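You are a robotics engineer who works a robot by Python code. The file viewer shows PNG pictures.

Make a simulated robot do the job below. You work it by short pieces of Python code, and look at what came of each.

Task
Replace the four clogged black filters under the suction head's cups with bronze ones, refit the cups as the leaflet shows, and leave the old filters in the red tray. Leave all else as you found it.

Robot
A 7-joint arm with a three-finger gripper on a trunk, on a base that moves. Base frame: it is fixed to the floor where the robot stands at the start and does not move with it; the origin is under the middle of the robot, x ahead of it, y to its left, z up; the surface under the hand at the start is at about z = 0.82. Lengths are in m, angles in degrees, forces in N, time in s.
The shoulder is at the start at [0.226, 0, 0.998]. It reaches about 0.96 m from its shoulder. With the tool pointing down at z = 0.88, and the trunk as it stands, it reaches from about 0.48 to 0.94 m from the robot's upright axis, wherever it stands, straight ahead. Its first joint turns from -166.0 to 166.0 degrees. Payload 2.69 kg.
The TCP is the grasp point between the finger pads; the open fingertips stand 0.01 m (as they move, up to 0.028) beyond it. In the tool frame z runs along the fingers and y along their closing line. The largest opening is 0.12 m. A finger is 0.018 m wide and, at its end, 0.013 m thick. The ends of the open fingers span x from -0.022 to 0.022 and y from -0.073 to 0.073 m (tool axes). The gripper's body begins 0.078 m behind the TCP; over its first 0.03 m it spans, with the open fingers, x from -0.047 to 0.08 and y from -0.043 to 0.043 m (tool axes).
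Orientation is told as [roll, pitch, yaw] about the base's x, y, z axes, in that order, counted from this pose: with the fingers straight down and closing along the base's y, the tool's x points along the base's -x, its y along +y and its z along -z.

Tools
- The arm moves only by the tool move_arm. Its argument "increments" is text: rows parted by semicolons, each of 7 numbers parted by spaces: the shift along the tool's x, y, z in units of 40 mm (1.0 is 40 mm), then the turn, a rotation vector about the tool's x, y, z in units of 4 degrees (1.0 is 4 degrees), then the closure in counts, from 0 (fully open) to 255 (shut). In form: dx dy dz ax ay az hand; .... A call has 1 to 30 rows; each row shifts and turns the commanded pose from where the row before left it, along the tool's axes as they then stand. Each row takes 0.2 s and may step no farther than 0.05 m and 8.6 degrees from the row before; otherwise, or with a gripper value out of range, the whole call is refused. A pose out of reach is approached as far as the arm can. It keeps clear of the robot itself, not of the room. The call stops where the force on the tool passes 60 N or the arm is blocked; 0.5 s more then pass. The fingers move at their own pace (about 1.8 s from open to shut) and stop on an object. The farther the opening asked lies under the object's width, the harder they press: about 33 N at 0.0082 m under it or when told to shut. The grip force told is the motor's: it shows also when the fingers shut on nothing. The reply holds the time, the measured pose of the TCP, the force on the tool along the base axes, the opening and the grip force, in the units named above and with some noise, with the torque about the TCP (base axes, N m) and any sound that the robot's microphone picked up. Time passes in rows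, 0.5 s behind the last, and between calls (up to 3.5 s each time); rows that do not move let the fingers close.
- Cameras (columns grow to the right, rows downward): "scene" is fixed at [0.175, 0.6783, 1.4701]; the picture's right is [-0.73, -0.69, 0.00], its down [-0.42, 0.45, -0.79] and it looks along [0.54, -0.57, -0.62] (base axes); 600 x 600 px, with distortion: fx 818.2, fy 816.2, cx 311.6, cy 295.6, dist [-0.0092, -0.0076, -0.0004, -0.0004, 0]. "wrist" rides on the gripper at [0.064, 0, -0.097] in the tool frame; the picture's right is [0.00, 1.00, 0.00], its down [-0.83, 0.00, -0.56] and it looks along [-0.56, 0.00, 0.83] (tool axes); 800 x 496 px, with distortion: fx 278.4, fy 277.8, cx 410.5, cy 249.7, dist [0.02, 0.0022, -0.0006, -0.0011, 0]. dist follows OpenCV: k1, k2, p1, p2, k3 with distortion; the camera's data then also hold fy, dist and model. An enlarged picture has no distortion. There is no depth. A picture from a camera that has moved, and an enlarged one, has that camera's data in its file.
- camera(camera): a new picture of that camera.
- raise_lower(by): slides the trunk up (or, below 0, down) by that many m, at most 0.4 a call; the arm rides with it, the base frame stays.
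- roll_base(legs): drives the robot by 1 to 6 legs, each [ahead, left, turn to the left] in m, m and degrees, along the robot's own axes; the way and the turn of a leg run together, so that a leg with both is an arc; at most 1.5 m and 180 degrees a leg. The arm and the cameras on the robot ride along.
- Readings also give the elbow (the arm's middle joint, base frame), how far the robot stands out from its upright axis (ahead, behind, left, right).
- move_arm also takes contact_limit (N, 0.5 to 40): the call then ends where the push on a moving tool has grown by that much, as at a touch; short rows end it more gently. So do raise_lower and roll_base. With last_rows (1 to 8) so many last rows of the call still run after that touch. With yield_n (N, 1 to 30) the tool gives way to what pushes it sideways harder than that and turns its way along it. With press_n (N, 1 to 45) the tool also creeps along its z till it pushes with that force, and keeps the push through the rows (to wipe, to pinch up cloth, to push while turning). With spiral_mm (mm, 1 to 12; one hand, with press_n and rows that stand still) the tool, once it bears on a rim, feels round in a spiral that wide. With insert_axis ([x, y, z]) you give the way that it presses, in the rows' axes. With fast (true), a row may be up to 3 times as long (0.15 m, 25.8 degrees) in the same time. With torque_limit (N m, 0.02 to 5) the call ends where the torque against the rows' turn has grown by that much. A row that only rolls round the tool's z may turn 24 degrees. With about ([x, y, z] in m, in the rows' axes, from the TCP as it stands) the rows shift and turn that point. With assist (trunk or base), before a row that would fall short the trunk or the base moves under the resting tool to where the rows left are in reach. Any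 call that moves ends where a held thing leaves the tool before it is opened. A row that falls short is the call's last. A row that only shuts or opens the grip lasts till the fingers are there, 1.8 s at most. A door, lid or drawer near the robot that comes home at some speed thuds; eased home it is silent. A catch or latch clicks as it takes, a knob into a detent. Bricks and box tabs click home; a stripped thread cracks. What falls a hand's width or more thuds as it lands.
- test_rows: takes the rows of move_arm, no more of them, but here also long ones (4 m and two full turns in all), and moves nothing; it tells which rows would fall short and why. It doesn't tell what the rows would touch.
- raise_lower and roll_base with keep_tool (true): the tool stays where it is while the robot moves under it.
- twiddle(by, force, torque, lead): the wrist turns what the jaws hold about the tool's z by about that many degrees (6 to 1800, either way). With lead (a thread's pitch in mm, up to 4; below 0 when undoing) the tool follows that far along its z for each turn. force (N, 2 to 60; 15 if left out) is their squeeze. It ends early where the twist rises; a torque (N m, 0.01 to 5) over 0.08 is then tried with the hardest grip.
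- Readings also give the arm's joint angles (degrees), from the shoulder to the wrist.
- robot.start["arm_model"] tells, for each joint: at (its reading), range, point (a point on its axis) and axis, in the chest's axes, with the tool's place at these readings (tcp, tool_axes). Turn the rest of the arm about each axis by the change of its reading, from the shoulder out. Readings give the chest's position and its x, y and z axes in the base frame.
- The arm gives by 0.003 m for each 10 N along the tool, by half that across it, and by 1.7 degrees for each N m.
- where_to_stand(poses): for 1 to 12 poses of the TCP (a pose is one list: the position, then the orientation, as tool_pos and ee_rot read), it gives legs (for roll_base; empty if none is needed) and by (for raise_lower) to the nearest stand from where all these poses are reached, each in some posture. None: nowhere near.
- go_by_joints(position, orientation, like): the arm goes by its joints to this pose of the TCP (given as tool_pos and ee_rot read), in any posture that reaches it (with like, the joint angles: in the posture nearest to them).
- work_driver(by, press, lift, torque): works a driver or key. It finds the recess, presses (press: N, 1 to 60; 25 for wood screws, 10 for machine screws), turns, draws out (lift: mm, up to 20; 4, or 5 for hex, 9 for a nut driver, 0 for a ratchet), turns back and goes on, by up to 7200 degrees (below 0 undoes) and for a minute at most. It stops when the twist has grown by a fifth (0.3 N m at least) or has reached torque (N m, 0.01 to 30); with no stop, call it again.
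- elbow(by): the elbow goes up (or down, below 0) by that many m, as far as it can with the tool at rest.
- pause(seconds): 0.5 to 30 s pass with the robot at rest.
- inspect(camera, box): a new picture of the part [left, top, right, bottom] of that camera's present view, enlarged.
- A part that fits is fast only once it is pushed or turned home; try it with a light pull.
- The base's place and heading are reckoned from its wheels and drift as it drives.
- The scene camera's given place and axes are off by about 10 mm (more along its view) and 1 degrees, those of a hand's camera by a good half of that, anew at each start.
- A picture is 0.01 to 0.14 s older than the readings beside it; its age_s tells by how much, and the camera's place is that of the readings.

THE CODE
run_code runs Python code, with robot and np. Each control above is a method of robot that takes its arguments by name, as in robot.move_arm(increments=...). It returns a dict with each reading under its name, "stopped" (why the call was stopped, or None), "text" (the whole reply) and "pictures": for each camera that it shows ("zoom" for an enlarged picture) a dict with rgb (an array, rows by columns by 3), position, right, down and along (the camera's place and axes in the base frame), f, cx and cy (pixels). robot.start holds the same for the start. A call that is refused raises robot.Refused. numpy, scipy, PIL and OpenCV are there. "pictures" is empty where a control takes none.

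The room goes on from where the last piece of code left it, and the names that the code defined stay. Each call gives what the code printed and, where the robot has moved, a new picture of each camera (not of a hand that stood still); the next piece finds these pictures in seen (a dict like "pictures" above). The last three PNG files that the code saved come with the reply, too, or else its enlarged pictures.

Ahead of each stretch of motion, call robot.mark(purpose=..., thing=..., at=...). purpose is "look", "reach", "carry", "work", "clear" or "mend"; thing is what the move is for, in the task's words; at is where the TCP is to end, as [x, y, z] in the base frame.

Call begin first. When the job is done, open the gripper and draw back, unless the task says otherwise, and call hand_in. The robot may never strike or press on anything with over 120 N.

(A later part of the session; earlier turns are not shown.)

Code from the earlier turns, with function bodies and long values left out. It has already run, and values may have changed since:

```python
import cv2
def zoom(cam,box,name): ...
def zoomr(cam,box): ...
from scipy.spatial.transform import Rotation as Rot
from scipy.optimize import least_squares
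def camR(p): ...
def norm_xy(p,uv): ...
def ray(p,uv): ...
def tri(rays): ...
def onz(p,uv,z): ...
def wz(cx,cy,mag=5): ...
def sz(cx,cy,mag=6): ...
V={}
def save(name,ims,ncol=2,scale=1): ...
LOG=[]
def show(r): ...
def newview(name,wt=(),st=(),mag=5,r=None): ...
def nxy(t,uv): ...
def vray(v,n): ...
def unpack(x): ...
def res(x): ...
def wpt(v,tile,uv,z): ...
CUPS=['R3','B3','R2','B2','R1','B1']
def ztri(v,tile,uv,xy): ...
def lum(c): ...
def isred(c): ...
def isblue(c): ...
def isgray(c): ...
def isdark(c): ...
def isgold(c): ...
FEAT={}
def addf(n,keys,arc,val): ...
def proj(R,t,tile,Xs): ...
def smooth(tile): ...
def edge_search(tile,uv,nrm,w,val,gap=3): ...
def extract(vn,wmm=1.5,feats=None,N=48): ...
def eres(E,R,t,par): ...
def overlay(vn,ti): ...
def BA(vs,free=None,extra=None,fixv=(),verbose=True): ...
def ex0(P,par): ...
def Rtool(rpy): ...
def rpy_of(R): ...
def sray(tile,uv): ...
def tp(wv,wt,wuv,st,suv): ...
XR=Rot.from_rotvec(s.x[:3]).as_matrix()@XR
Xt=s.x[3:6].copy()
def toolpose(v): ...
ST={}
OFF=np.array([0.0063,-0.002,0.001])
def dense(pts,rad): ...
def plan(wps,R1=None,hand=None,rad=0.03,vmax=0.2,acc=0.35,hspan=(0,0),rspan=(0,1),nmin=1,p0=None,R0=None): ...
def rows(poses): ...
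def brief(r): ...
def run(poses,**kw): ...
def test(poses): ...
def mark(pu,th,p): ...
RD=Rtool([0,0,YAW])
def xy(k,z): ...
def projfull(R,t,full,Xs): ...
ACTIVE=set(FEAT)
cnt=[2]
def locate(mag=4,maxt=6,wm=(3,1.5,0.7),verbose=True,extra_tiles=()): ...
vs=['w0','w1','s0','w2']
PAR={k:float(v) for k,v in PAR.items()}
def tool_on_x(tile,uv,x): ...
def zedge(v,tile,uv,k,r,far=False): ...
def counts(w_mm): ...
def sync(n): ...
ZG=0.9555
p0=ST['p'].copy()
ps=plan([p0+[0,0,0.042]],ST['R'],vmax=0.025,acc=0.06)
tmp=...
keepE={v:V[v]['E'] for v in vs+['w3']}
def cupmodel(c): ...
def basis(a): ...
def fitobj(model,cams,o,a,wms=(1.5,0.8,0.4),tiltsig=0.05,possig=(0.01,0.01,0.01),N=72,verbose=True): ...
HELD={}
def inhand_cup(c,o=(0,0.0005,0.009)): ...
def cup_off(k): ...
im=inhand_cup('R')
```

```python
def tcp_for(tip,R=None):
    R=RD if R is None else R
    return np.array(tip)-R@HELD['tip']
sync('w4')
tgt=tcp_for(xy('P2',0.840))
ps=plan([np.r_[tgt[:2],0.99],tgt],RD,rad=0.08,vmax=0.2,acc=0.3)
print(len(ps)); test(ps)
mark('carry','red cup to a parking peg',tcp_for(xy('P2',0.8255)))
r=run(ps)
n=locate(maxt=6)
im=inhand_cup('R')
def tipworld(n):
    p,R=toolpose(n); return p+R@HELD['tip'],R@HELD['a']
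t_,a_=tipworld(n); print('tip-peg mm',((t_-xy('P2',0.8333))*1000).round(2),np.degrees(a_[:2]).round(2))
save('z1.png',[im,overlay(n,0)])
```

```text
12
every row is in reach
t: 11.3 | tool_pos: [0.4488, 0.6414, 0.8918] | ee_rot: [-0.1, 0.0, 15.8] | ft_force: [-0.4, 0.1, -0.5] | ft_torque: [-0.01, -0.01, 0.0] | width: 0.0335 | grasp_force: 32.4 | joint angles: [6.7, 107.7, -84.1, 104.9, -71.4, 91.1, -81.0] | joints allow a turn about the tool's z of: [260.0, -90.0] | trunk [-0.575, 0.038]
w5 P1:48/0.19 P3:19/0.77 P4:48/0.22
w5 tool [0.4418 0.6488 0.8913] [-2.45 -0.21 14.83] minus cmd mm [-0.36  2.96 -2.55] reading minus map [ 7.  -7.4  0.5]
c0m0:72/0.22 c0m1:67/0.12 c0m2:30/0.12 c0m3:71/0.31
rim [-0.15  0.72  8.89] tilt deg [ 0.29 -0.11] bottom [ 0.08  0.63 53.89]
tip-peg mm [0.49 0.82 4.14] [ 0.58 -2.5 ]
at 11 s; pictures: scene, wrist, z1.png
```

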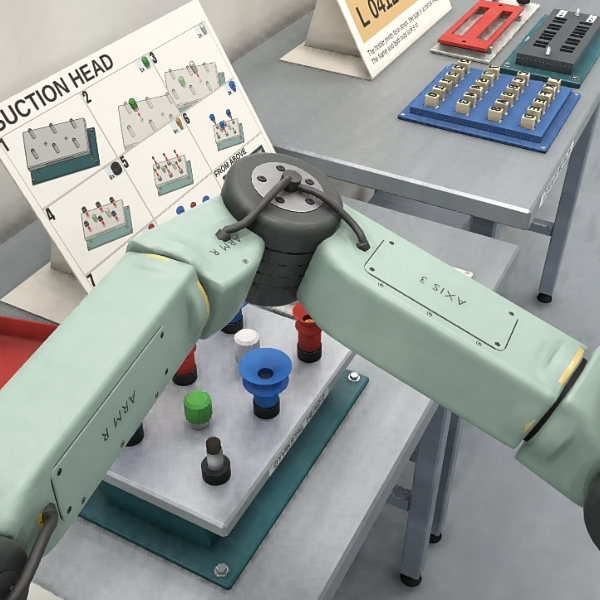

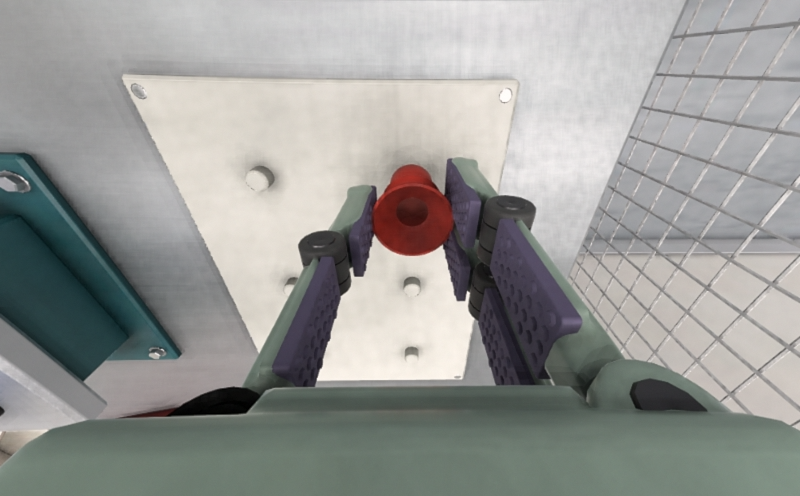

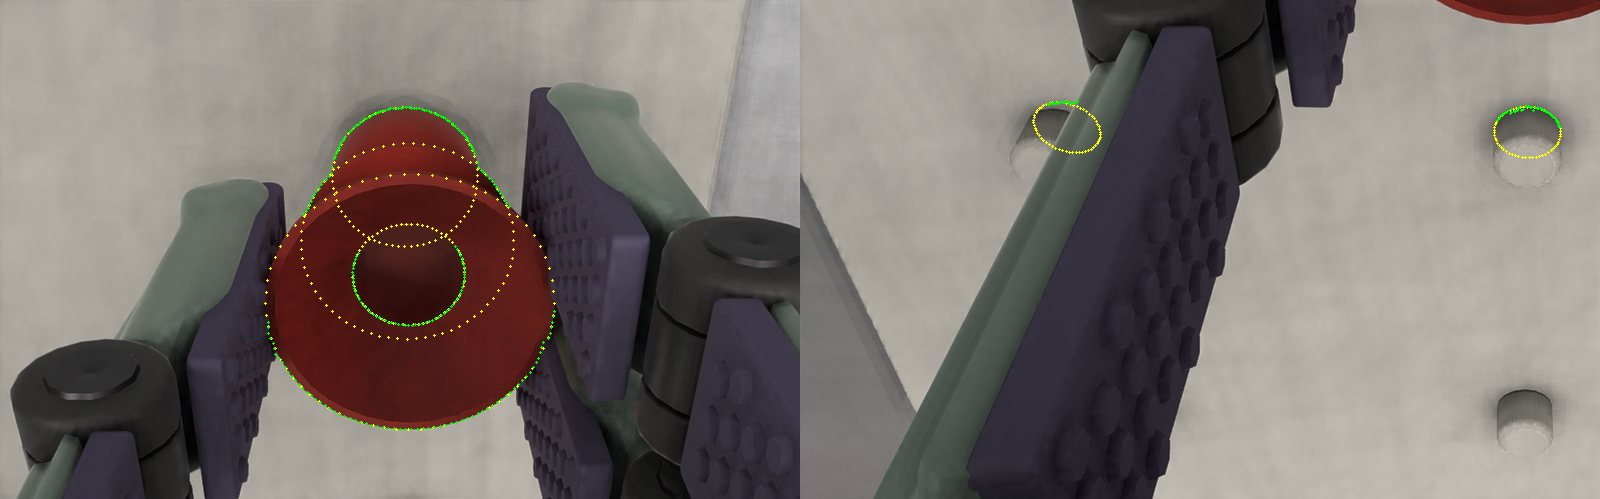

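```python
PAR['P6x']=PAR['P5x']+PAR['P4x']-PAR['P3x'];PAR['P6y']=PAR['P5y']+PAR['P4y']-PAR['P3y']
pv=lambda i,o:isgray(o)&isgray(i)&(lum(i)<0.93*lum(o))&(i[...,1]<i[...,0]+5)&(o[...,1]<o[...,0]+5)&(i[...,2]<i[...,1]+6)
addf('P6',('P6x','P6y','zbrd2','rpeg2'),('near',70),pv); ACTIVE.add('P6')
for k in FEAT:
    if k[0] in 'PQ': FEAT[k]['val']=pv
DYAW=0.08
def solve_pose(n,sr=0.15,sp=0.0015):
    v=V[n]; Rr=Rtool(np.array(v['pose'][1])+[0.05,-0.05,DYAW]); pr=np.array(v['pose'][0])-OFF
    def un(x): return v['R']@Rot.from_rotvec(x[:3]).as_matrix(),v['t']+x[3:]
    def f(x):
        R,t=un(x); Rt=R@XR.T; p=t-Rt@Xt
        q=[eres(E,R,t,PAR) for E in v['E']]
        q=[0.5*np.sign(a)*np.sqrt(2*np.log1p(a*a)) for a in q]
        return np.concatenate(q+[Rot.from_matrix(Rt@Rr.T).as_rotvec()/np.radians(sr),(p-pr)/sp])
    s=least_squares(f,np.zeros(6),x_scale=1e-3); v['R'],v['t']=un(s.x)
def refit(n,wm=(2.5,1.2,0.6),verbose=True,minpts=16):
    v=V[n]; Rt=Rtool(np.array(v['pose'][1])+[0.05,-0.05,DYAW]); v['R']=Rt@XR; v['t']=np.array(v['pose'][0])-OFF+Rt@Xt
    for w_ in wm:
        extract(n,w_,v['fs']); v['E']=[E for E in v['E'] if len(E['U'])>=minpts]; solve_pose(n)
    v['E']=[E for E in v['E'] if np.median(abs(eres(E,v['R'],v['t'],PAR)))<0.7]; solve_pose(n)
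    v['R0']=v['R'].copy();v['t0']=v['t'].copy()
    p,Rt=toolpose(n)
    if verbose: print(' '.join(f"{E['n']}:{len(E['U'])}/{np.median(np.abs(eres(E,v['R'],v['t'],PAR))):.2f}" for E in v['E']))
    print(n,'tool',p.round(4),rpy_of(Rt).round(2),'minus cmd mm',((p-v['cmd'][0])*1000).round(2),'reading minus map',((np.array(v['pose'][0])-p)*1000).round(1))
def locate(mag=4,maxt=6,verbose=True,extra_tiles=()):
    n='w%d'%cnt[0];cnt[0]+=1
    full=robot.camera(camera='wrist')['pictures']['wrist']; r=LOG[-1]
    Rt=Rtool(r['ee_rot']);R=Rt@XR; t=np.array(r['tool_pos'])-OFF+Rt@Xt
    fs=[f for f in FEAT if f in ACTIVE]
    C=np.array([[PAR[k] for k in FEAT[f]['keys'][:3]] for f in fs]); uv,d=projfull(R,t,full,C)
    vis=(d>0.03)&(uv[:,0]>5)&(uv[:,0]<795)&(uv[:,1]>5)&(uv[:,1]<385)
    cn=(C-t)@R; vis&=np.hypot(cn[:,0],cn[:,1])/np.maximum(cn[:,2],1e-6)<1.8
    left=uv[vis];tiles=[wz(*e) for e in extra_tiles];w,h=800/mag,496/mag
    while len(left) and len(tiles)<maxt+len(extra_tiles):
        best=max(((cx,cy) for cx in np.arange(w/2,801-w/2,10) for cy in np.arange(h/2,400,10)),key=lambda c:(((abs(left[:,0]-c[0])<w/2-18)&(abs(left[:,1]-c[1])<h/2-18))*(1-0.2*np.hypot(left[:,0]-c[0],left[:,1]-c[1])/w)).sum())
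        m=(abs(left[:,0]-best[0])<w/2-18)&(abs(left[:,1]-best[1])<h/2-18)
        if not m.any(): break
        tiles.append(wz(best[0],best[1],mag)); left=left[~m]
    V[n]=dict(cam='wrist',full=full,tiles=tiles,pose=(r['tool_pos'],r['ee_rot']),width=r['width'],cmd=(ST['p'].copy(),ST['R'].copy()),fs=fs)
    refit(n,verbose=verbose); return n
OFF=np.array([0.0068,-0.0028,0.0008])
for v in('w2','w3','w4','w5'): V[v]['fs']=V[v]['fs']+['P6']; refit(v)
vs=['w0','w1','s0','w2','w3','w4']
s=BA(vs,extra=ex0,verbose=False); PAR={k:float(v) for k,v in PAR.items()}
print({k:round(v,4) for k,v in PAR.items() if k[0] in 'zrP'})
refit('w5')
t_,a_=tipworld('w5'); print('tip-peg mm',((t_-xy('P2',0.8333))*1000).round(2),np.degrees(a_[:2]).round(2))
```

```text
holeR3:31/0.07 rimR3:35/0.12 colR3:45/0.12 holeB3:32/0.09 rimB3:48/0.17 colB3:48/0.11 holeR2:33/0.08 rimR2:42/0.11 colR2:48/0.07 holeB2:34/0.05 colB2:48/0.08 holeB1:37/0.07 rimB1:48/0.19 colB1:28/0.08 P1:48/0.11 P2:48/0.13 P3:48/0.12 P4:48/0.11 Q6:48/0.13 F3:37/0.04 F4:48/0.10 P6:48/0.11
w2 tool [0.5538 0.3875 0.9897] [-0.08  0.   16.03] minus cmd mm [-0.43  0.24 -0.28] reading minus map [ 6.8 -2.6  1.3]
holeR3:32/0.15 rimR3:35/0.13 colR3:46/0.15 holeB3:32/0.12 rimB3:31/0.18 colB3:30/0.14 colR2:48/0.15 holeB2:36/0.08 colB2:48/0.11 colR1:16/0.19 holeB1:33/0.07 rimB1:44/0.09 P3:48/0.13 P4:48/0.14 P5:48/0.07 P6:48/0.08
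w3 tool [0.5544 0.3868 0.9554] [-0.19 -0.04 15.93] minus cmd mm [ 0.02 -0.63 -0.05] reading minus map [ 6.8 -2.8  1.2]
colR3:40/0.10 holeB3:32/0.08 rimB3:19/0.11 colB3:48/0.16 holeR2:36/0.09 rimR2:41/0.11 colR2:48/0.06 holeB2:32/0.06 rimR1:19/0.14 holeB1:37/0.08 rimB1:48/0.15 colB1:46/0.14 P1:48/0.11 P2:48/0.13 P3:48/0.10 P4:48/0.11 P5:48/0.12 Q6:24/0.13 F3:48/0.05 F4:48/0.06 P6:48/0.09
w4 tool [0.5551 0.3879 0.9989] [ 0.25  0.17 15.92] minus cmd mm [-0.84  0.76  0.46] reading minus map [ 7.1 -2.8  0.5]
P1:48/0.21 P4:48/0.19 P6:48/0.10
w5 tool [0.4424 0.6447 0.8921] [-0.04 -0.12 15.85] minus cmd mm [ 0.24 -1.21 -1.71] reading minus map [ 6.4 -3.3 -0.3]
{'zhR': 0.9368, 'zhB': 0.9368, 'rh': 0.0075, 'zrR': 0.9468, 'zrB': 0.9468, 'rrR': 0.0179, 'rrB': 0.0249, 'zpl': 0.8875, 'rcol': 0.013, 'zblk': 0.8415, 'rblk': 0.0045, 'zbrd': 0.8255, 'zbrd2': 0.8255, 'rpeg': 0.0064, 'rpeg2': 0.0064, 'rfil': 0.0064, 'P1x': 0.4667, 'P1y': 0.56, 'P2x': 0.442, 'P2y': 0.6466, 'P3x': 0.5485, 'P3y': 0.5834, 'P4x': 0.5238, 'P4y': 0.6699, 'P5x': 0.6302, 'P5y': 0.6067, 'zdB': 0.9276, 'rdB': 0.0219, 'zdR': 0.9276, 'rdR': 0.0149, 'zbot': 0.902, 'rbot': 0.0118, 'P6x': 0.6055, 'P6y': 0.6932}
P1:48/0.22 P4:48/0.18 P6:48/0.12
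w5 tool [0.4425 0.6448 0.8923] [-0.05 -0.14 15.84] minus cmd mm [ 0.31 -1.01 -1.55] reading minus map [ 6.3 -3.4 -0.5]
tip-peg mm [ 0.4  -1.17  5.11] [-0.09 -0.2 ]
at 11 s; pictures: none, as the robot has not moved
```

```python
def lower_onto(n,k,zmid,zend,limit,vmax=0.02,**kw):
    sync(n); R1=ST['R']
    ps=plan([tcp_for(xy(k,zmid),R1),tcp_for(xy(k,zend),R1)],R1,rad=0.001,vmax=vmax,acc=0.05)
    return run(ps,contact_limit=limit,**kw)
r=lower_onto('w5','P2',0.8365,0.8252,5)
n=locate(maxt=4); im=inhand_cup('R')
t_,a_=tipworld(n); print('tip-peg mm',((t_-xy('P2',PAR['zbrd2']))*1000).round(2),np.degrees(a_[:2]).round(2))
```

```text
t: 12.6 | tool_pos: [0.4488, 0.6446, 0.88] | ee_rot: [-0.1, 0.1, 15.8] | ft_force: [-1.0, -1.1, 0.7] | ft_torque: [-0.04, 0.06, 0.0] | width: 0.0335 | grasp_force: 32.1 | joint angles: [6.3, 106.8, -85.3, 105.0, -72.5, 90.2, -80.9] | joints allow a turn about the tool's z of: [260.0, -90.0] | trunk [-0.575, 0.038]
P1:48/0.21 P4:48/0.11 P6:48/0.06
w6 tool [0.4432 0.6469 0.8797] [-9.000e-02 -1.000e-02  1.587e+01] minus cmd mm [ 1.23 -0.49  0.54] reading minus map [ 5.6 -2.3  0.3]
c0m0:72/0.15 c0m1:18/0.10 c0m2:32/0.10 c0m3:69/0.32
rim [-0.21  0.73  8.98] tilt deg [ 0.34 -0.13] bottom [ 0.06  0.63 53.98]
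tip-peg mm [1.02 0.82 0.25] [-0.27 -0.3 ]
at 13 s; pictures: scene, wrist, 117_zoom.png, 118_zoom.png, 119_zoom.png
```

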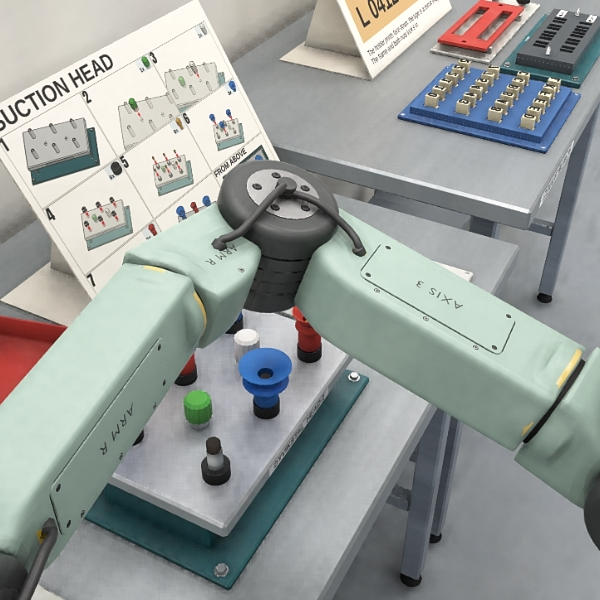

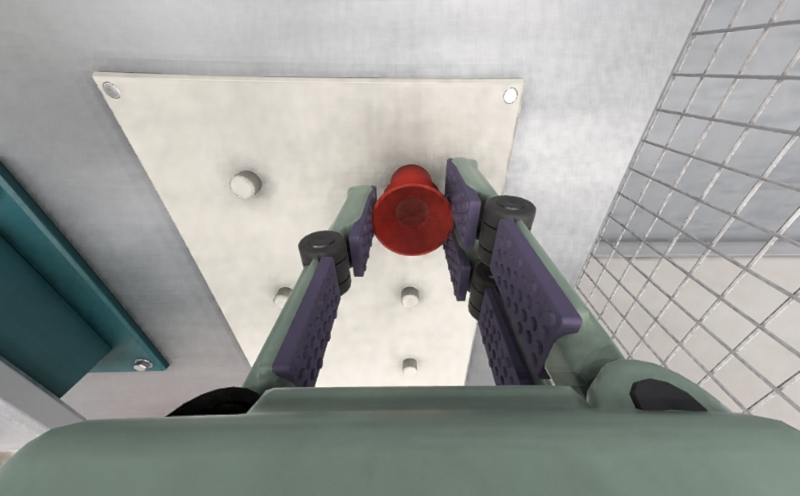

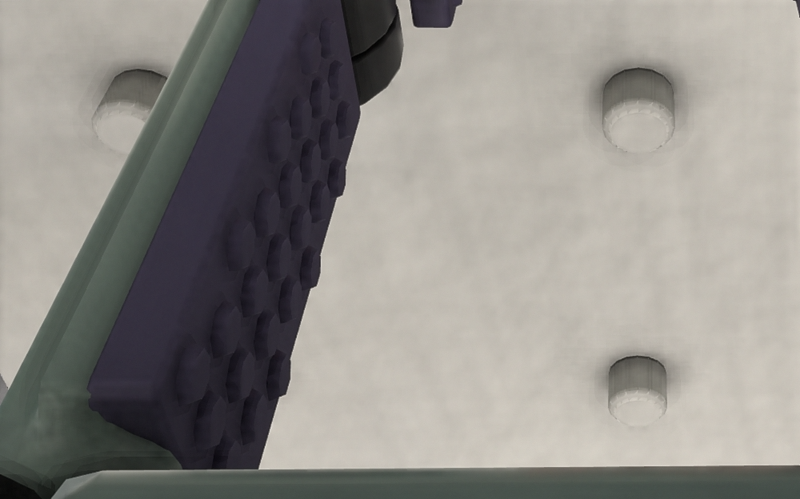

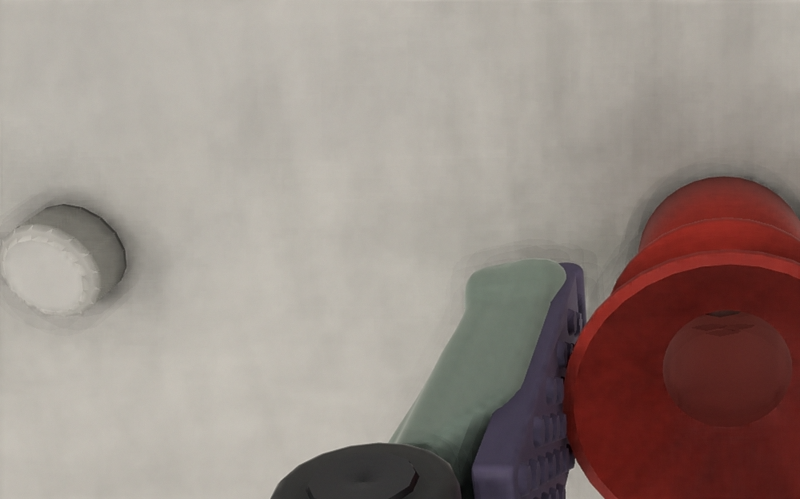

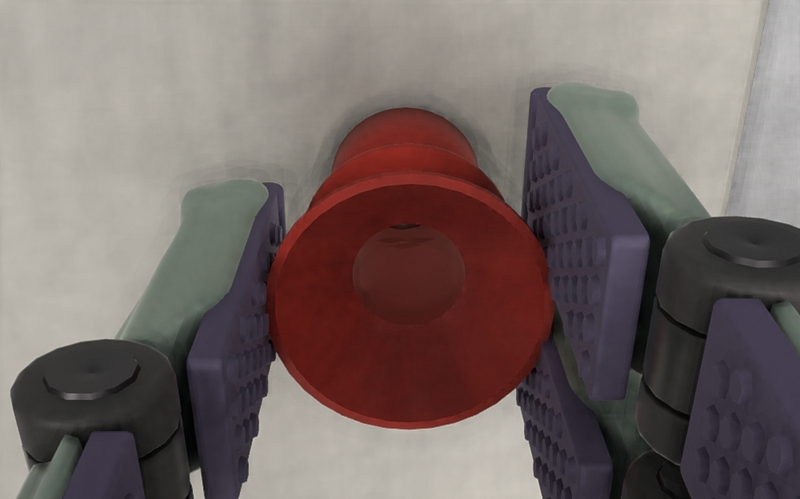

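```python
PARK={'R3':'P2'}
def peg_used(k): ACTIVE.discard(k)
peg_used('P2')
ZG=0.9557
def hold(hand): return [(ST['p'].copy(),ST['R'].copy(),hand)]
def release_and_go(n,hand,wps,thing,rad,next_thing,vmax=0.22,acc=0.35,R1=None,hand2=None,hspan=(0,0)):
    sync(n)
    mark('clear',thing,ST['p'])
    r=run(hold(hand))
    ps=plan(wps,RD if R1 is None else R1,hand=hand2,hspan=hspan,rad=rad,vmax=vmax,acc=acc,rspan=(0.15,0.85))
    mark('reach',next_thing,wps[-1])
    return run(ps)
p,_=toolpose('w6')
r=release_and_go('w6',counts(63),[np.r_[p[:2],1.005],xy('B3',1.005),xy('B3',ZG)],'red cup on its peg',[0.07,0.025],'front blue cup')
n=locate(maxt=5)
print('tool-cup',((toolpose(n)[0]-xy('B3',ZG))*1000).round(2))
save('z1.png',[wz(410,215,3)])
```

```text
t: 13.4 | tool_pos: [0.4495, 0.6437, 0.8782] | ee_rot: [-0.1, 0.1, 15.8] | ft_force: [-0.4, -0.1, 0.5] | mean force: [-0.34, -0.27, 0.37] | ft_torque: [0.02, 0.02, 0.01] | width: 0.0624 | grasp_force: 0.0 | joint angles: [6.3, 106.7, -85.4, 105.1, -72.6, 90.1, -80.9] | joints allow a turn about the tool's z of: [260.0, -90.0] | trunk [-0.575, 0.038]
t: 16.9 | tool_pos: [0.5822, 0.2973, 0.9572] | ee_rot: [-0.1, 0.1, 15.9] | ft_force: [-0.5, 1.0, 0.0] | ft_torque: [-0.04, 0.0, -0.03] | width: 0.0624 | grasp_force: 0.1 | joint angles: [68.2, 107.1, -66.2, 123.0, -62.5, 99.6, -119.6] | joints allow a turn about the tool's z of: [50.0, -60.0] | trunk [-0.575, 0.038]
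colR3:40/0.09 holeB3:33/0.07 colB3:29/0.09 holeR2:36/0.08 rimR2:47/0.19 colR2:32/0.08 holeR1:31/0.13 colR1:48/0.17 colB1:19/0.09 P3:48/0.11 P5:48/0.11 F2:48/0.06 F3:19/0.04 F4:48/0.09 P6:48/0.10
w7 tool [0.5762 0.3008 0.9567] [-0.15  0.03 15.89] minus cmd mm [-3.   -0.2   0.95] reading minus map [ 6.  -3.5  0.5]
tool-cup [-3.   -0.2   0.95]
at 17 s; pictures: scene, wrist, z1.png
```

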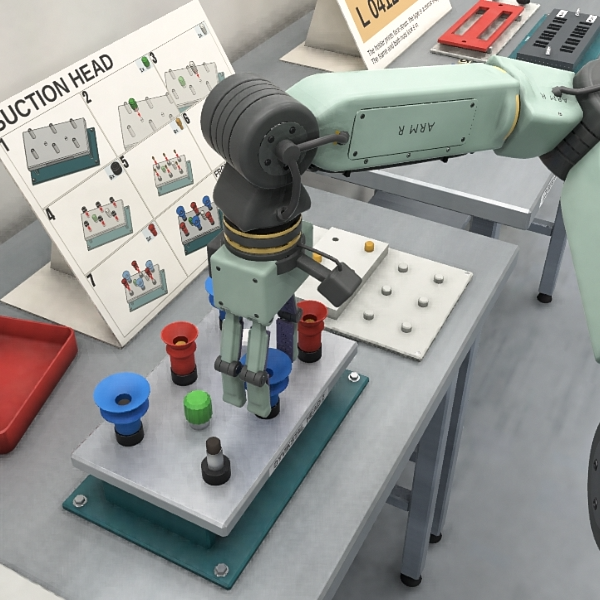

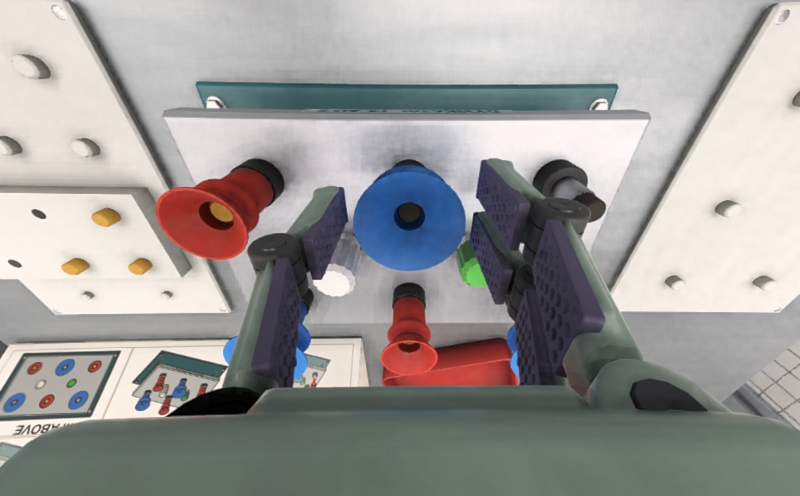

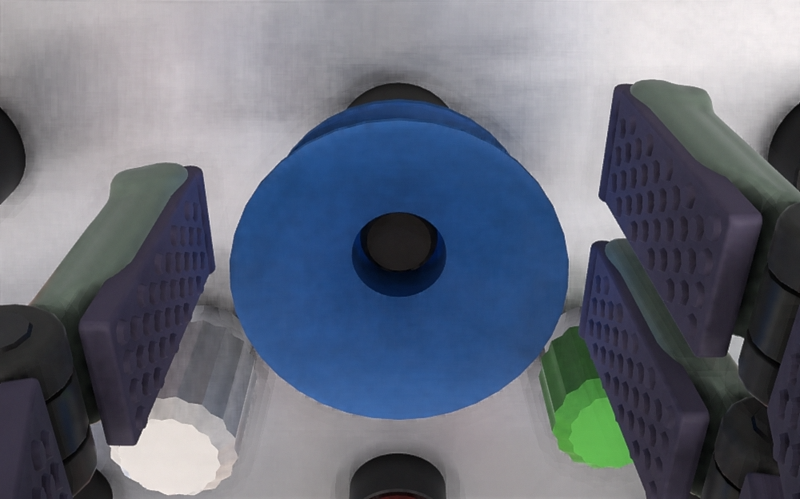

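```python
CH={'p':np.zeros(3),'R':np.eye(3),'seg':0}; CHV=[]
def chain_add(txt):
    for row in txt.split(';'):
        x=np.array(row.split(),float); CH['p']=CH['p']+CH['R']@x[:3]*0.04; CH['R']=CH['R']@Rot.from_rotvec(np.radians(x[3:6]*4)).as_matrix()
def run(poses,**kw):
    txt=rows(poses)
    r=robot.move_arm(increments=txt,**kw); brief(r)
    ST['hand']=poses[-1][2]; ST['p'],ST['R']=poses[-1][:2]
    if r['stopped'] or any(k in kw for k in('press_n','yield_n','spiral_mm')):
        print('STOPPED:',r['stopped']); ST['p']=np.array(r['tool_pos'])-OFF; CH.update(p=np.zeros(3),R=np.eye(3),seg=CH['seg']+1)
    else: chain_add(txt)
    return r
def note_view(n): CHV.append((n,CH['seg'],CH['p'].copy(),CH['R'].copy()))
_loc=locate
def locate(**k):
    n=_loc(**k); note_view(n); return n
def chainfit(seg=None,verbose=True):
    seg=CH['seg'] if seg is None else seg
    D=[(n,p,R,*toolpose(n)) for n,s_,p,R in CHV if s_==seg]
    p0,R0=D[0][3],D[0][4]@D[0][2].T
    def un(x): return p0+x[:3],Rot.from_rotvec(x[3:]).as_matrix()@R0
    def f(x):
        b,B=un(x); return np.concatenate([np.r_[(A-(b+B@p))/0.0008,Rot.from_matrix(AR@(B@R).T).as_rotvec()/np.radians(0.25)] for n,p,R,A,AR in D])
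    s=least_squares(f,np.zeros(6),x_scale=1e-3); b,B=un(s.x)
    if verbose:
        for n,p,R,A,AR in D[-verbose:] if verbose is not True else D: print(n,((A-(b+B@p))*1000).round(2),np.degrees(Rot.from_matrix(AR@(B@R).T).as_rotvec()).round(2))
    return b+B@CH['p'],B@CH['R']
note_view('w7')
def grip_at(n,tgt,close,nrows=2):
    sync(n); ps=plan([tgt],ST['R'],vmax=0.02,acc=0.1,nmin=nrows)
    ps+=[(ps[-1][0],ps[-1][1],close)]
    return run(ps)
r=grip_at('w7',xy('B3',ZG)-RD@np.array([0,0.0006,0]),counts(38))
n=locate(maxt=5); print('tool-cup',((toolpose(n)[0]-xy('B3',ZG))*1000).round(2))
save('z1.png',[wz(410,215,3)])
```

```text
t: 18.6 | tool_pos: [0.5889, 0.2966, 0.9555] | ee_rot: [-0.2, 0.0, 15.7] | ft_force: [-0.2, 2.9, 0.2] | ft_torque: [0.02, -0.04, -0.1] | width: 0.0483 | grasp_force: 28.9 | joint angles: [67.9, 106.9, -66.8, 122.3, -63.1, 99.6, -120.0] | joints allow a turn about the tool's z of: [60.0, -50.0] | trunk [-0.575, 0.038]
colR3:48/0.09 holeB3:33/0.16 colB3:21/0.10 holeR2:37/0.13 rimR2:47/0.16 holeR1:33/0.12 colR1:48/0.20 rimB1:17/0.06 P3:47/0.22 P5:38/0.06 F2:48/0.07 F3:48/0.06 F4:48/0.10 P6:45/0.10
w8 tool [0.5813 0.3011 0.955 ] [-7.000e-02 -1.000e-02  1.574e+01] minus cmd mm [ 1.97  0.73 -0.7 ] reading minus map [ 7.6 -4.5  0.5]
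tool-cup [ 2.13  0.15 -0.7 ]
at 19 s; pictures: scene, wrist, z1.png
```

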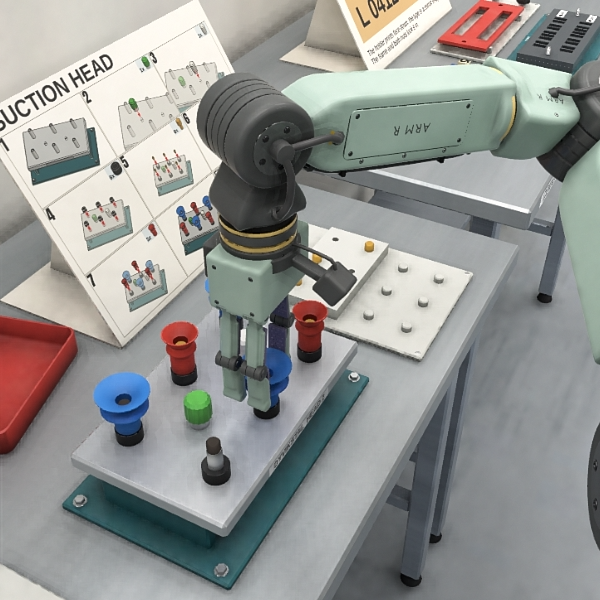

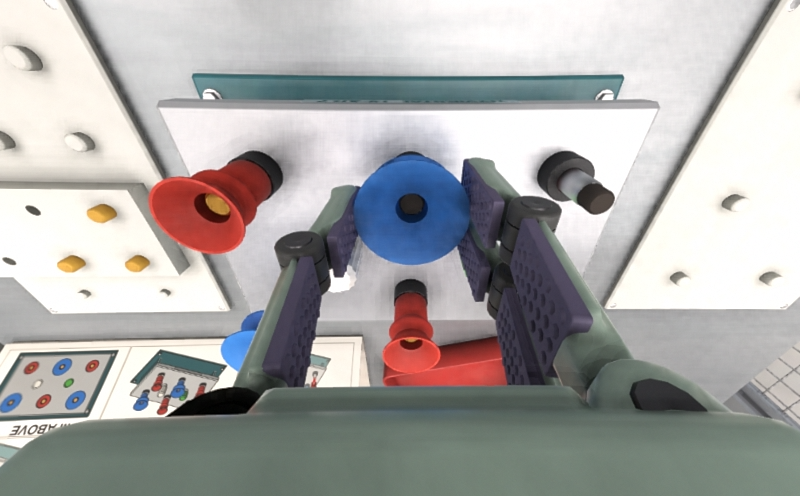

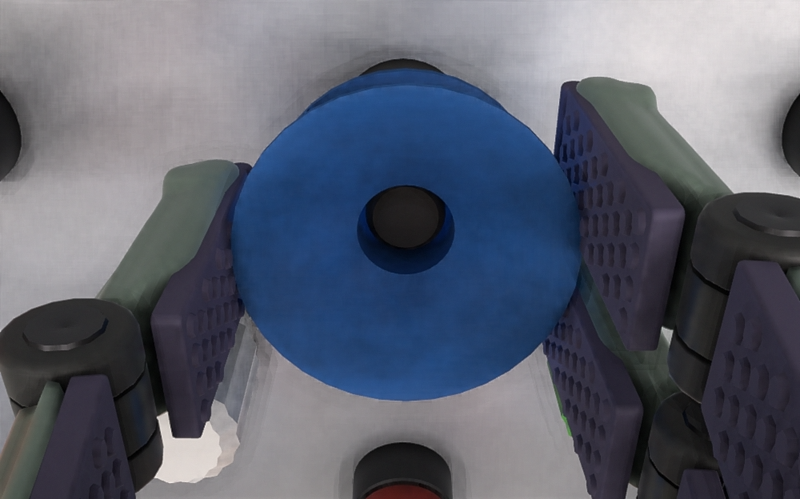

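```python
def pull(n,thing,h=0.042,hand=None,limit=35):
    sync(n); p0=ST['p'].copy()
    mark('work',thing,p0+[0,0,h])
    if hand is not None: ST['hand']=hand
    return run(plan([p0+[0,0,h]],ST['R'],vmax=0.025,acc=0.06),contact_limit=limit)
r=pull('w8','front blue cup: pull off its stem',hand=counts(36))
cup_off('B3')
n=locate(maxt=5); im=inhand_cup('B',(0.002,0.0004,0.008))
chainfit()
save('z1.png',[im,sz(268,375)])
```

```text
t: 21.2 | tool_pos: [0.5883, 0.2995, 0.9971] | ee_rot: [-0.2, 0.0, 15.8] | ft_force: [-0.5, 0.3, -0.6] | ft_torque: [-0.02, -0.02, 0.0] | width: 0.0483 | grasp_force: 28.1 | joint angles: [67.5, 110.1, -62.9, 118.2, -59.0, 102.6, -121.3] | joints allow a turn about the tool's z of: [40.0, -50.0] | heard: pop | trunk [-0.575, 0.038]
holeR2:37/0.08 rimR2:48/0.15 colR2:48/0.10 holeR1:35/0.07 rimR1:48/0.36 rimB1:16/0.14 h1:48/0.06 h2:48/0.10 P3:48/0.07 P4:48/0.08 P5:48/0.10 Q6:48/0.15 F1:48/0.05 F2:48/0.09 F3:48/0.07 F4:48/0.06 P6:48/0.10
w9 tool [0.5816 0.3013 0.9965] [-0.12  0.03 15.87] minus cmd mm [ 0.3   0.17 -0.55] reading minus map [ 6.7 -1.8  0.6]
c0m0:71/0.19 c0m1:72/0.07 c0m2:48/0.22
rim [2.09 0.42 8.22] tilt deg [-0.52  0.08] bottom [ 1.69  0.49 53.22]
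w7 [-1.4  -0.53  0.65] [-0.03 -0.02  0.06]
w8 [ 0.56  0.2  -0.05] [ 0.06 -0.03 -0.1 ]
w9 [ 0.84  0.33 -0.6 ] [-0.   -0.01  0.04]
at 21 s; pictures: scene, wrist, z1.png
```

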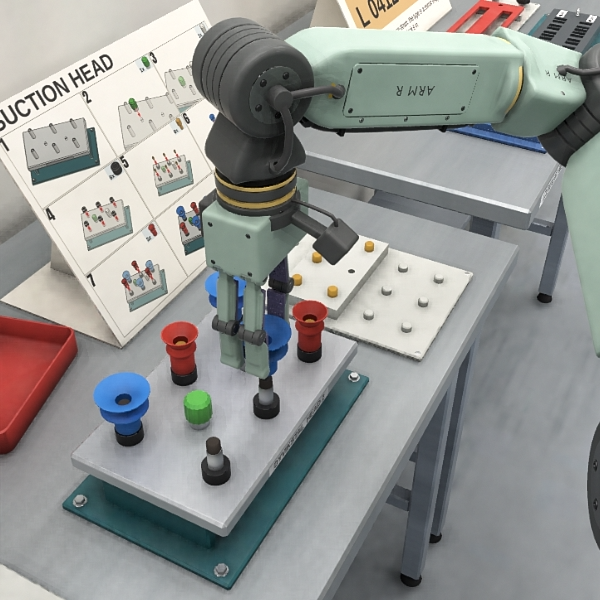

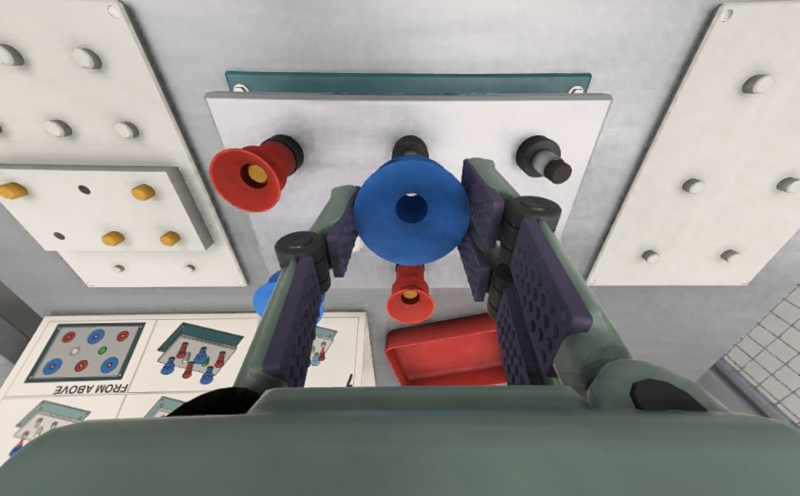

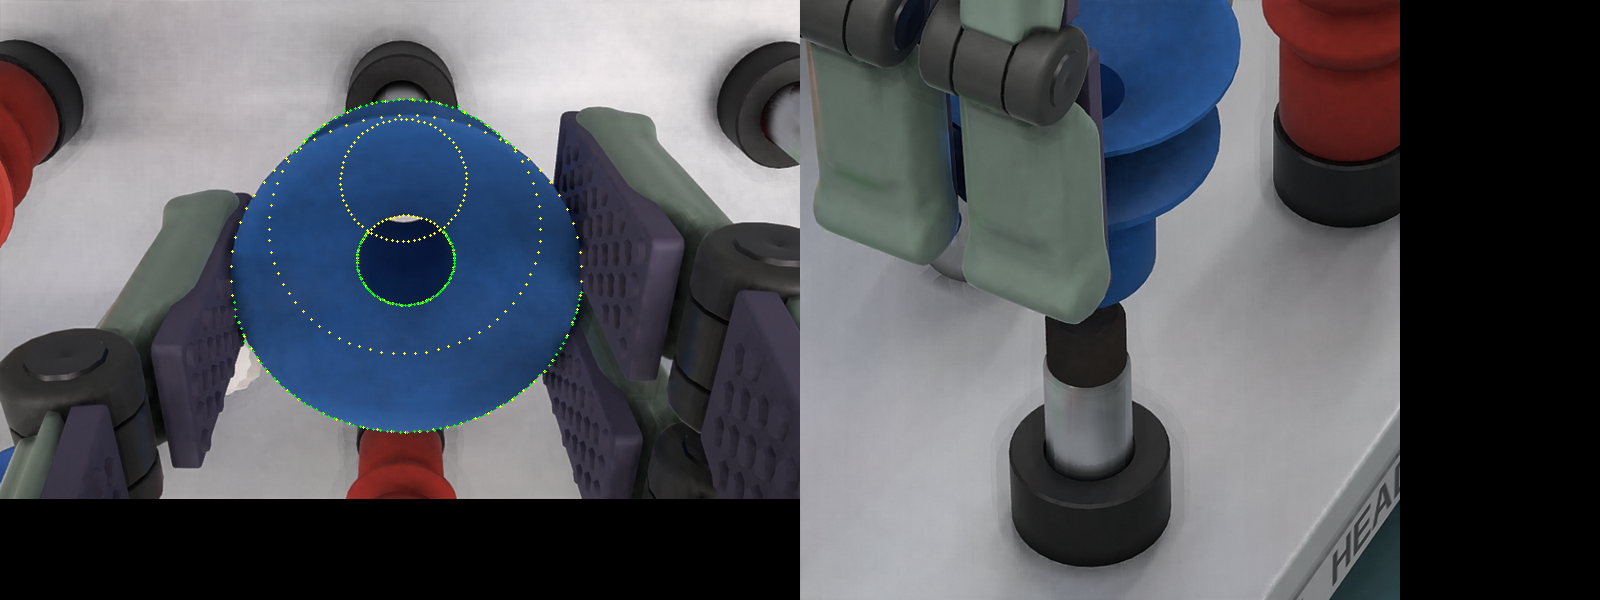

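```python
def sync_chain(): ST['p'],ST['R']=chainfit(verbose=False)
def still(ps,k): return ps+[ps[-1]]*k
def carry_to_peg(k,thing,via=(),zc=1.003,rad=0.07):
    sync_chain()
    tgt=tcp_for(xy(k,0.840))
    wps=list(via)+[np.r_[tgt[:2],zc],tgt]
    ps=still(plan(wps,RD,rad=rad,vmax=0.2,acc=0.25),2)
    mark('carry',thing,tcp_for(xy(k,0.8255)))
    return run(ps)
def rep_tip(n,k,z):
    t_,a_=tipworld(n); print('tip-target mm',((t_-xy(k,z))*1000).round(2),'tilt',np.degrees(a_[:2]).round(2)); return t_-xy(k,z)
r=carry_to_peg('P1','front blue cup to a parking peg')
n=locate(maxt=5); im=inhand_cup('B',HELD['o']); rep_tip(n,'P1',0.8335); chainfit()
save('z1.png',[im])
```

```text
t: 24.2 | tool_pos: [0.4758, 0.5574, 0.8937] | ee_rot: [0.0, -0.3, 16.3] | ft_force: [-0.1, -0.5, 0.6] | mean force: [0.02, -0.15, -0.09] | ft_torque: [0.01, -0.03, -0.02] | width: 0.0483 | grasp_force: 28.3 | joint angles: [22.3, 109.3, -80.8, 116.7, -68.9, 89.1, -84.9] | joints allow a turn about the tool's z of: [260.0, -90.0] | trunk [-0.575, 0.038]
P3:48/0.16 P5:48/0.09
w10 tool [0.4703 0.56   0.8925] [ 0.05 -0.32 16.32] minus cmd mm [ 1.8  -0.01 -0.68] reading minus map [ 5.5 -2.6  1.2]
c0m0:72/0.12 c0m1:72/0.08 c0m2:48/0.17
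rim [1.94 0.43 8.24] tilt deg [-0.11  0.07] bottom [ 1.86  0.48 53.24]
tip-target mm [1.91 0.05 5.79] tilt [0.38 0.23]
w7 [-1.81 -0.51  0.76] [-0.03  0.11  0.09]
w8 [0.16 0.22 0.05] [ 0.06  0.09 -0.07]
w9 [ 0.52  0.34 -0.5 ] [0.   0.12 0.07]
w10 [ 1.12 -0.05 -0.32] [ 0.14 -0.17  0.4 ]
at 24 s; pictures: scene, wrist, z1.png
```

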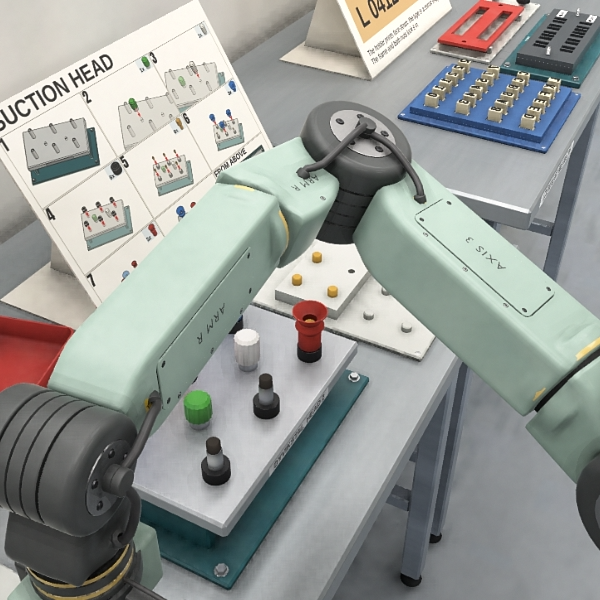

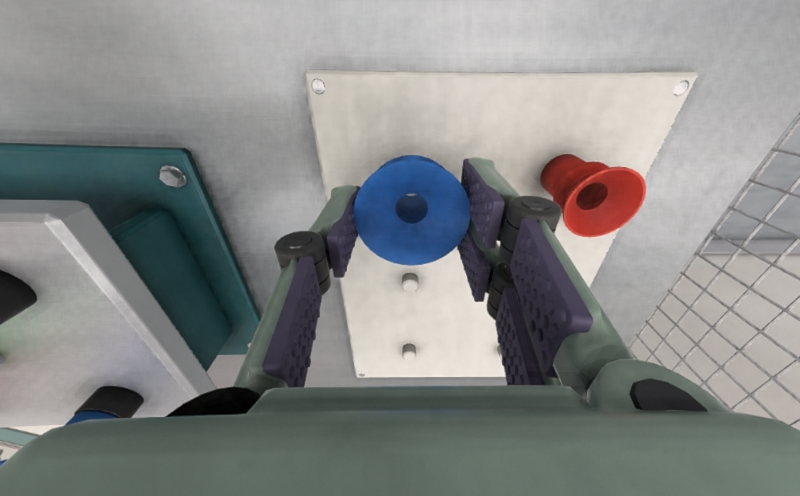

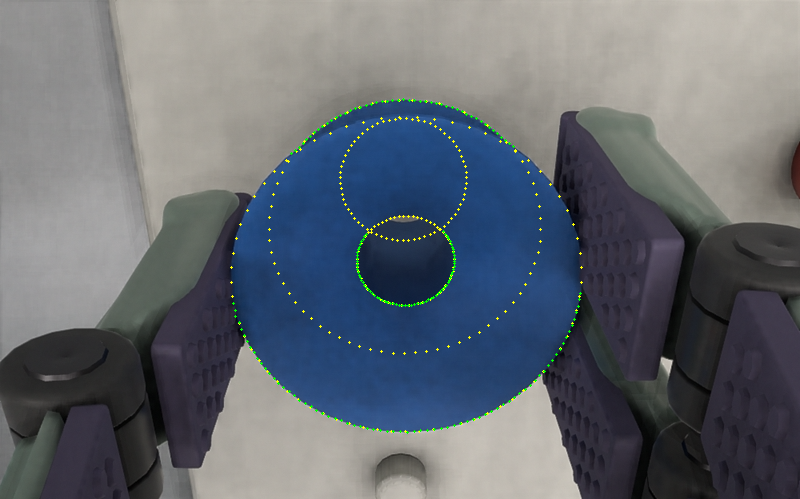

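```python
V['w10']['tiles']+=[wz(320,88),wz(682,88),wz(172,176)]
for k,(t,uv) in {'S1':(4,(132,89)),'S2':(5,(595,79))}.items():
    p=wpt('w1',t,uv,0.8262); PAR[k+'x'],PAR[k+'y']=p[:2]; print(k,p.round(4))
PAR.update(zscr=0.8258,rscr=0.0038)
sv=lambda i,o:isgray(o)&(o[...,0]>o[...,2]+6)
for k in('S1','S2'): addf(k,(k+'x',k+'y','zscr','rscr'),('all',180),sv); ACTIVE.add(k)
T=V['w10']['tiles']
save('z1.png',[cv2.resize(T[-3]['rgb'][150:350,300:500],None,fx=3,fy=3),cv2.resize(T[-2]['rgb'][150:350,300:500],None,fx=3,fy=3),cv2.resize(T[-1]['rgb'][150:350,300:500],None,fx=3,fy=3),cv2.resize(V['w1']['tiles'][4]['rgb'][40:140,80:180],None,fx=6,fy=6)],ncol=4,scale=0.66)
```

```text
S1 [0.4386 0.5019 0.8262]
S2 [0.3876 0.6802 0.8262]
at 24 s; pictures: z1.png
```

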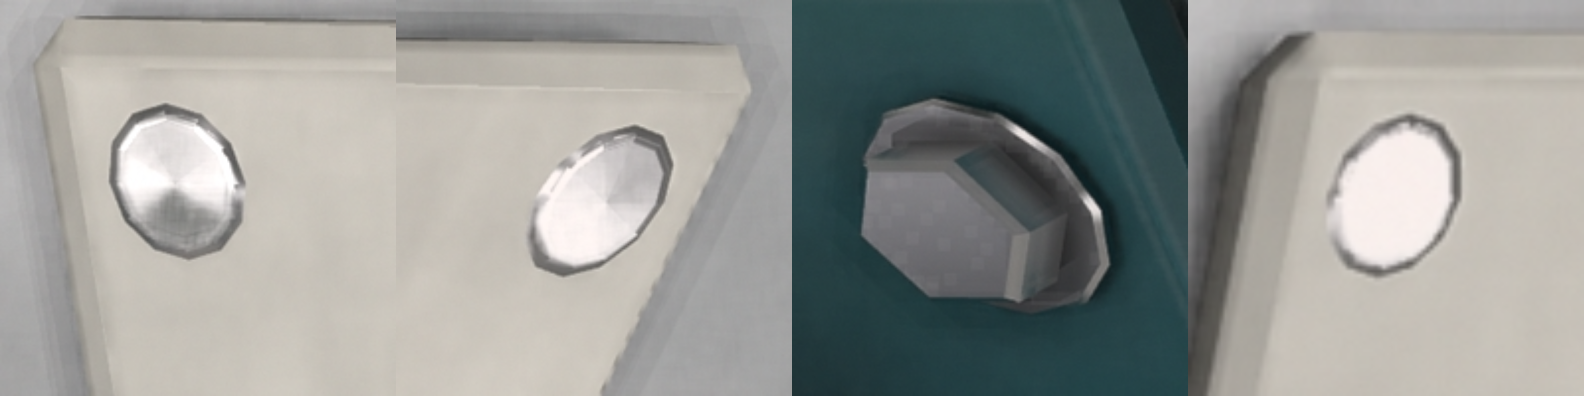

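```python
_es=edge_search
def edge_search(tile,uv,nrm,w,val,gap=3): return _es(tile,uv,nrm,w,val,getattr(val,'gap',gap))
def sv(i,o): return isgray(o)&(o[...,0]>o[...,2]+4)&(lum(i)<0.93*lum(o))
sv.gap=1
for k in('S1','S2'): FEAT[k]['val']=sv
PAR['zscr']=PAR['zbrd2']
for wmm in(1.5,0.8,0.5):
    extract('w1',wmm,['S1','S2']); BA(['w1'],free=['S1x','S1y','S2x','S2y','rscr'],fixv=['w1'],verbose=wmm<0.6)
extract('w1',0.6)
print({k:round(float(PAR[k]),4) for k in ['S1x','S1y','S2x','S2y','rscr']})
V['w10']['fs']=V['w10']['fs']+['S1','S2']; refit('w10'); rep_tip('w10','P1',0.8335); chainfit()
```

```text
w1 S1:44/0.16 S2:38/0.23
{'S1x': 0.4386, 'S1y': 0.5021, 'S2x': 0.3875, 'S2y': 0.6809, 'rscr': 0.0034}
P3:48/0.17 P5:48/0.07 S1:47/0.42 S2:42/0.41
w10 tool [0.4702 0.5599 0.8931] [ 0.13 -0.19 16.29] minus cmd mm [ 1.68 -0.09 -0.08] reading minus map [ 5.6 -2.5  0.6]
tip-target mm [1.64 0.02 6.38] tilt [0.23 0.28]
w7 [-1.78 -0.49  0.67] [-0.07  0.05  0.08]
w8 [ 0.18  0.24 -0.03] [ 0.03  0.04 -0.07]
w9 [ 0.51  0.39 -0.58] [-0.04  0.06  0.07]
w10 [ 1.08 -0.14 -0.07] [ 0.15 -0.07  0.36]
at 24 s; pictures: none, as the robot has not moved
```

```python
def lower_onto(n,k,zmid,zend,limit,vmax=0.02,bias=(0,0,0),**kw):
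    sync(n); R1=ST['R']; b=np.array(bias)*1e-3
    ps=plan([tcp_for(xy(k,zmid),R1)+b,tcp_for(xy(k,zend),R1)+b],R1,rad=0.001,vmax=vmax,acc=0.05)
    return run(ps,contact_limit=limit,**kw)
r=lower_onto('w10','P1',0.8365,0.8252,5,bias=(0.3,0,0))
n=locate(maxt=5); im=inhand_cup('B',HELD['o']); rep_tip(n,'P1',PAR['zbrd2']); chainfit()
save('z1.png',[im],scale=0.5)
```

```text
t: 25.8 | tool_pos: [0.4738, 0.5584, 0.8796] | ee_rot: [0.0, -0.3, 16.3] | ft_force: [-0.4, 0.2, -0.4] | ft_torque: [-0.01, 0.0, 0.02] | width: 0.0483 | grasp_force: 27.8 | joint angles: [22.0, 108.5, -82.4, 117.7, -70.4, 87.9, -84.2] | joints allow a turn about the tool's z of: [260.0, -90.0] | trunk [-0.575, 0.038]
P3:48/0.13 P5:48/0.10 S1:46/0.33 S2:42/0.33
w11 tool [0.468  0.5604 0.8788] [ 0.13 -0.2  16.3 ] minus cmd mm [-0.87  0.49  0.39] reading minus map [ 5.8 -2.   0.8]
c0m0:72/0.15 c0m1:54/0.10 c0m2:48/0.15
rim [1.88 0.43 8.24] tilt deg [0.11 0.1 ] bottom [ 1.97  0.5  53.24]
tip-target mm [-0.67  0.47  0.1 ] tilt [0.02 0.24]
w7 [-1.89 -0.58  0.66] [-0.11  0.08  0.05]
w8 [ 0.08  0.15 -0.04] [-0.01  0.06 -0.1 ]
w9 [ 0.42  0.33 -0.59] [-0.07  0.09  0.03]
w10 [ 1.12 -0.2  -0.21] [ 0.11 -0.05  0.32]
w11 [0.27 0.31 0.18] [ 0.1  -0.06  0.34]
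at 26 s; pictures: scene, wrist, z1.png
```

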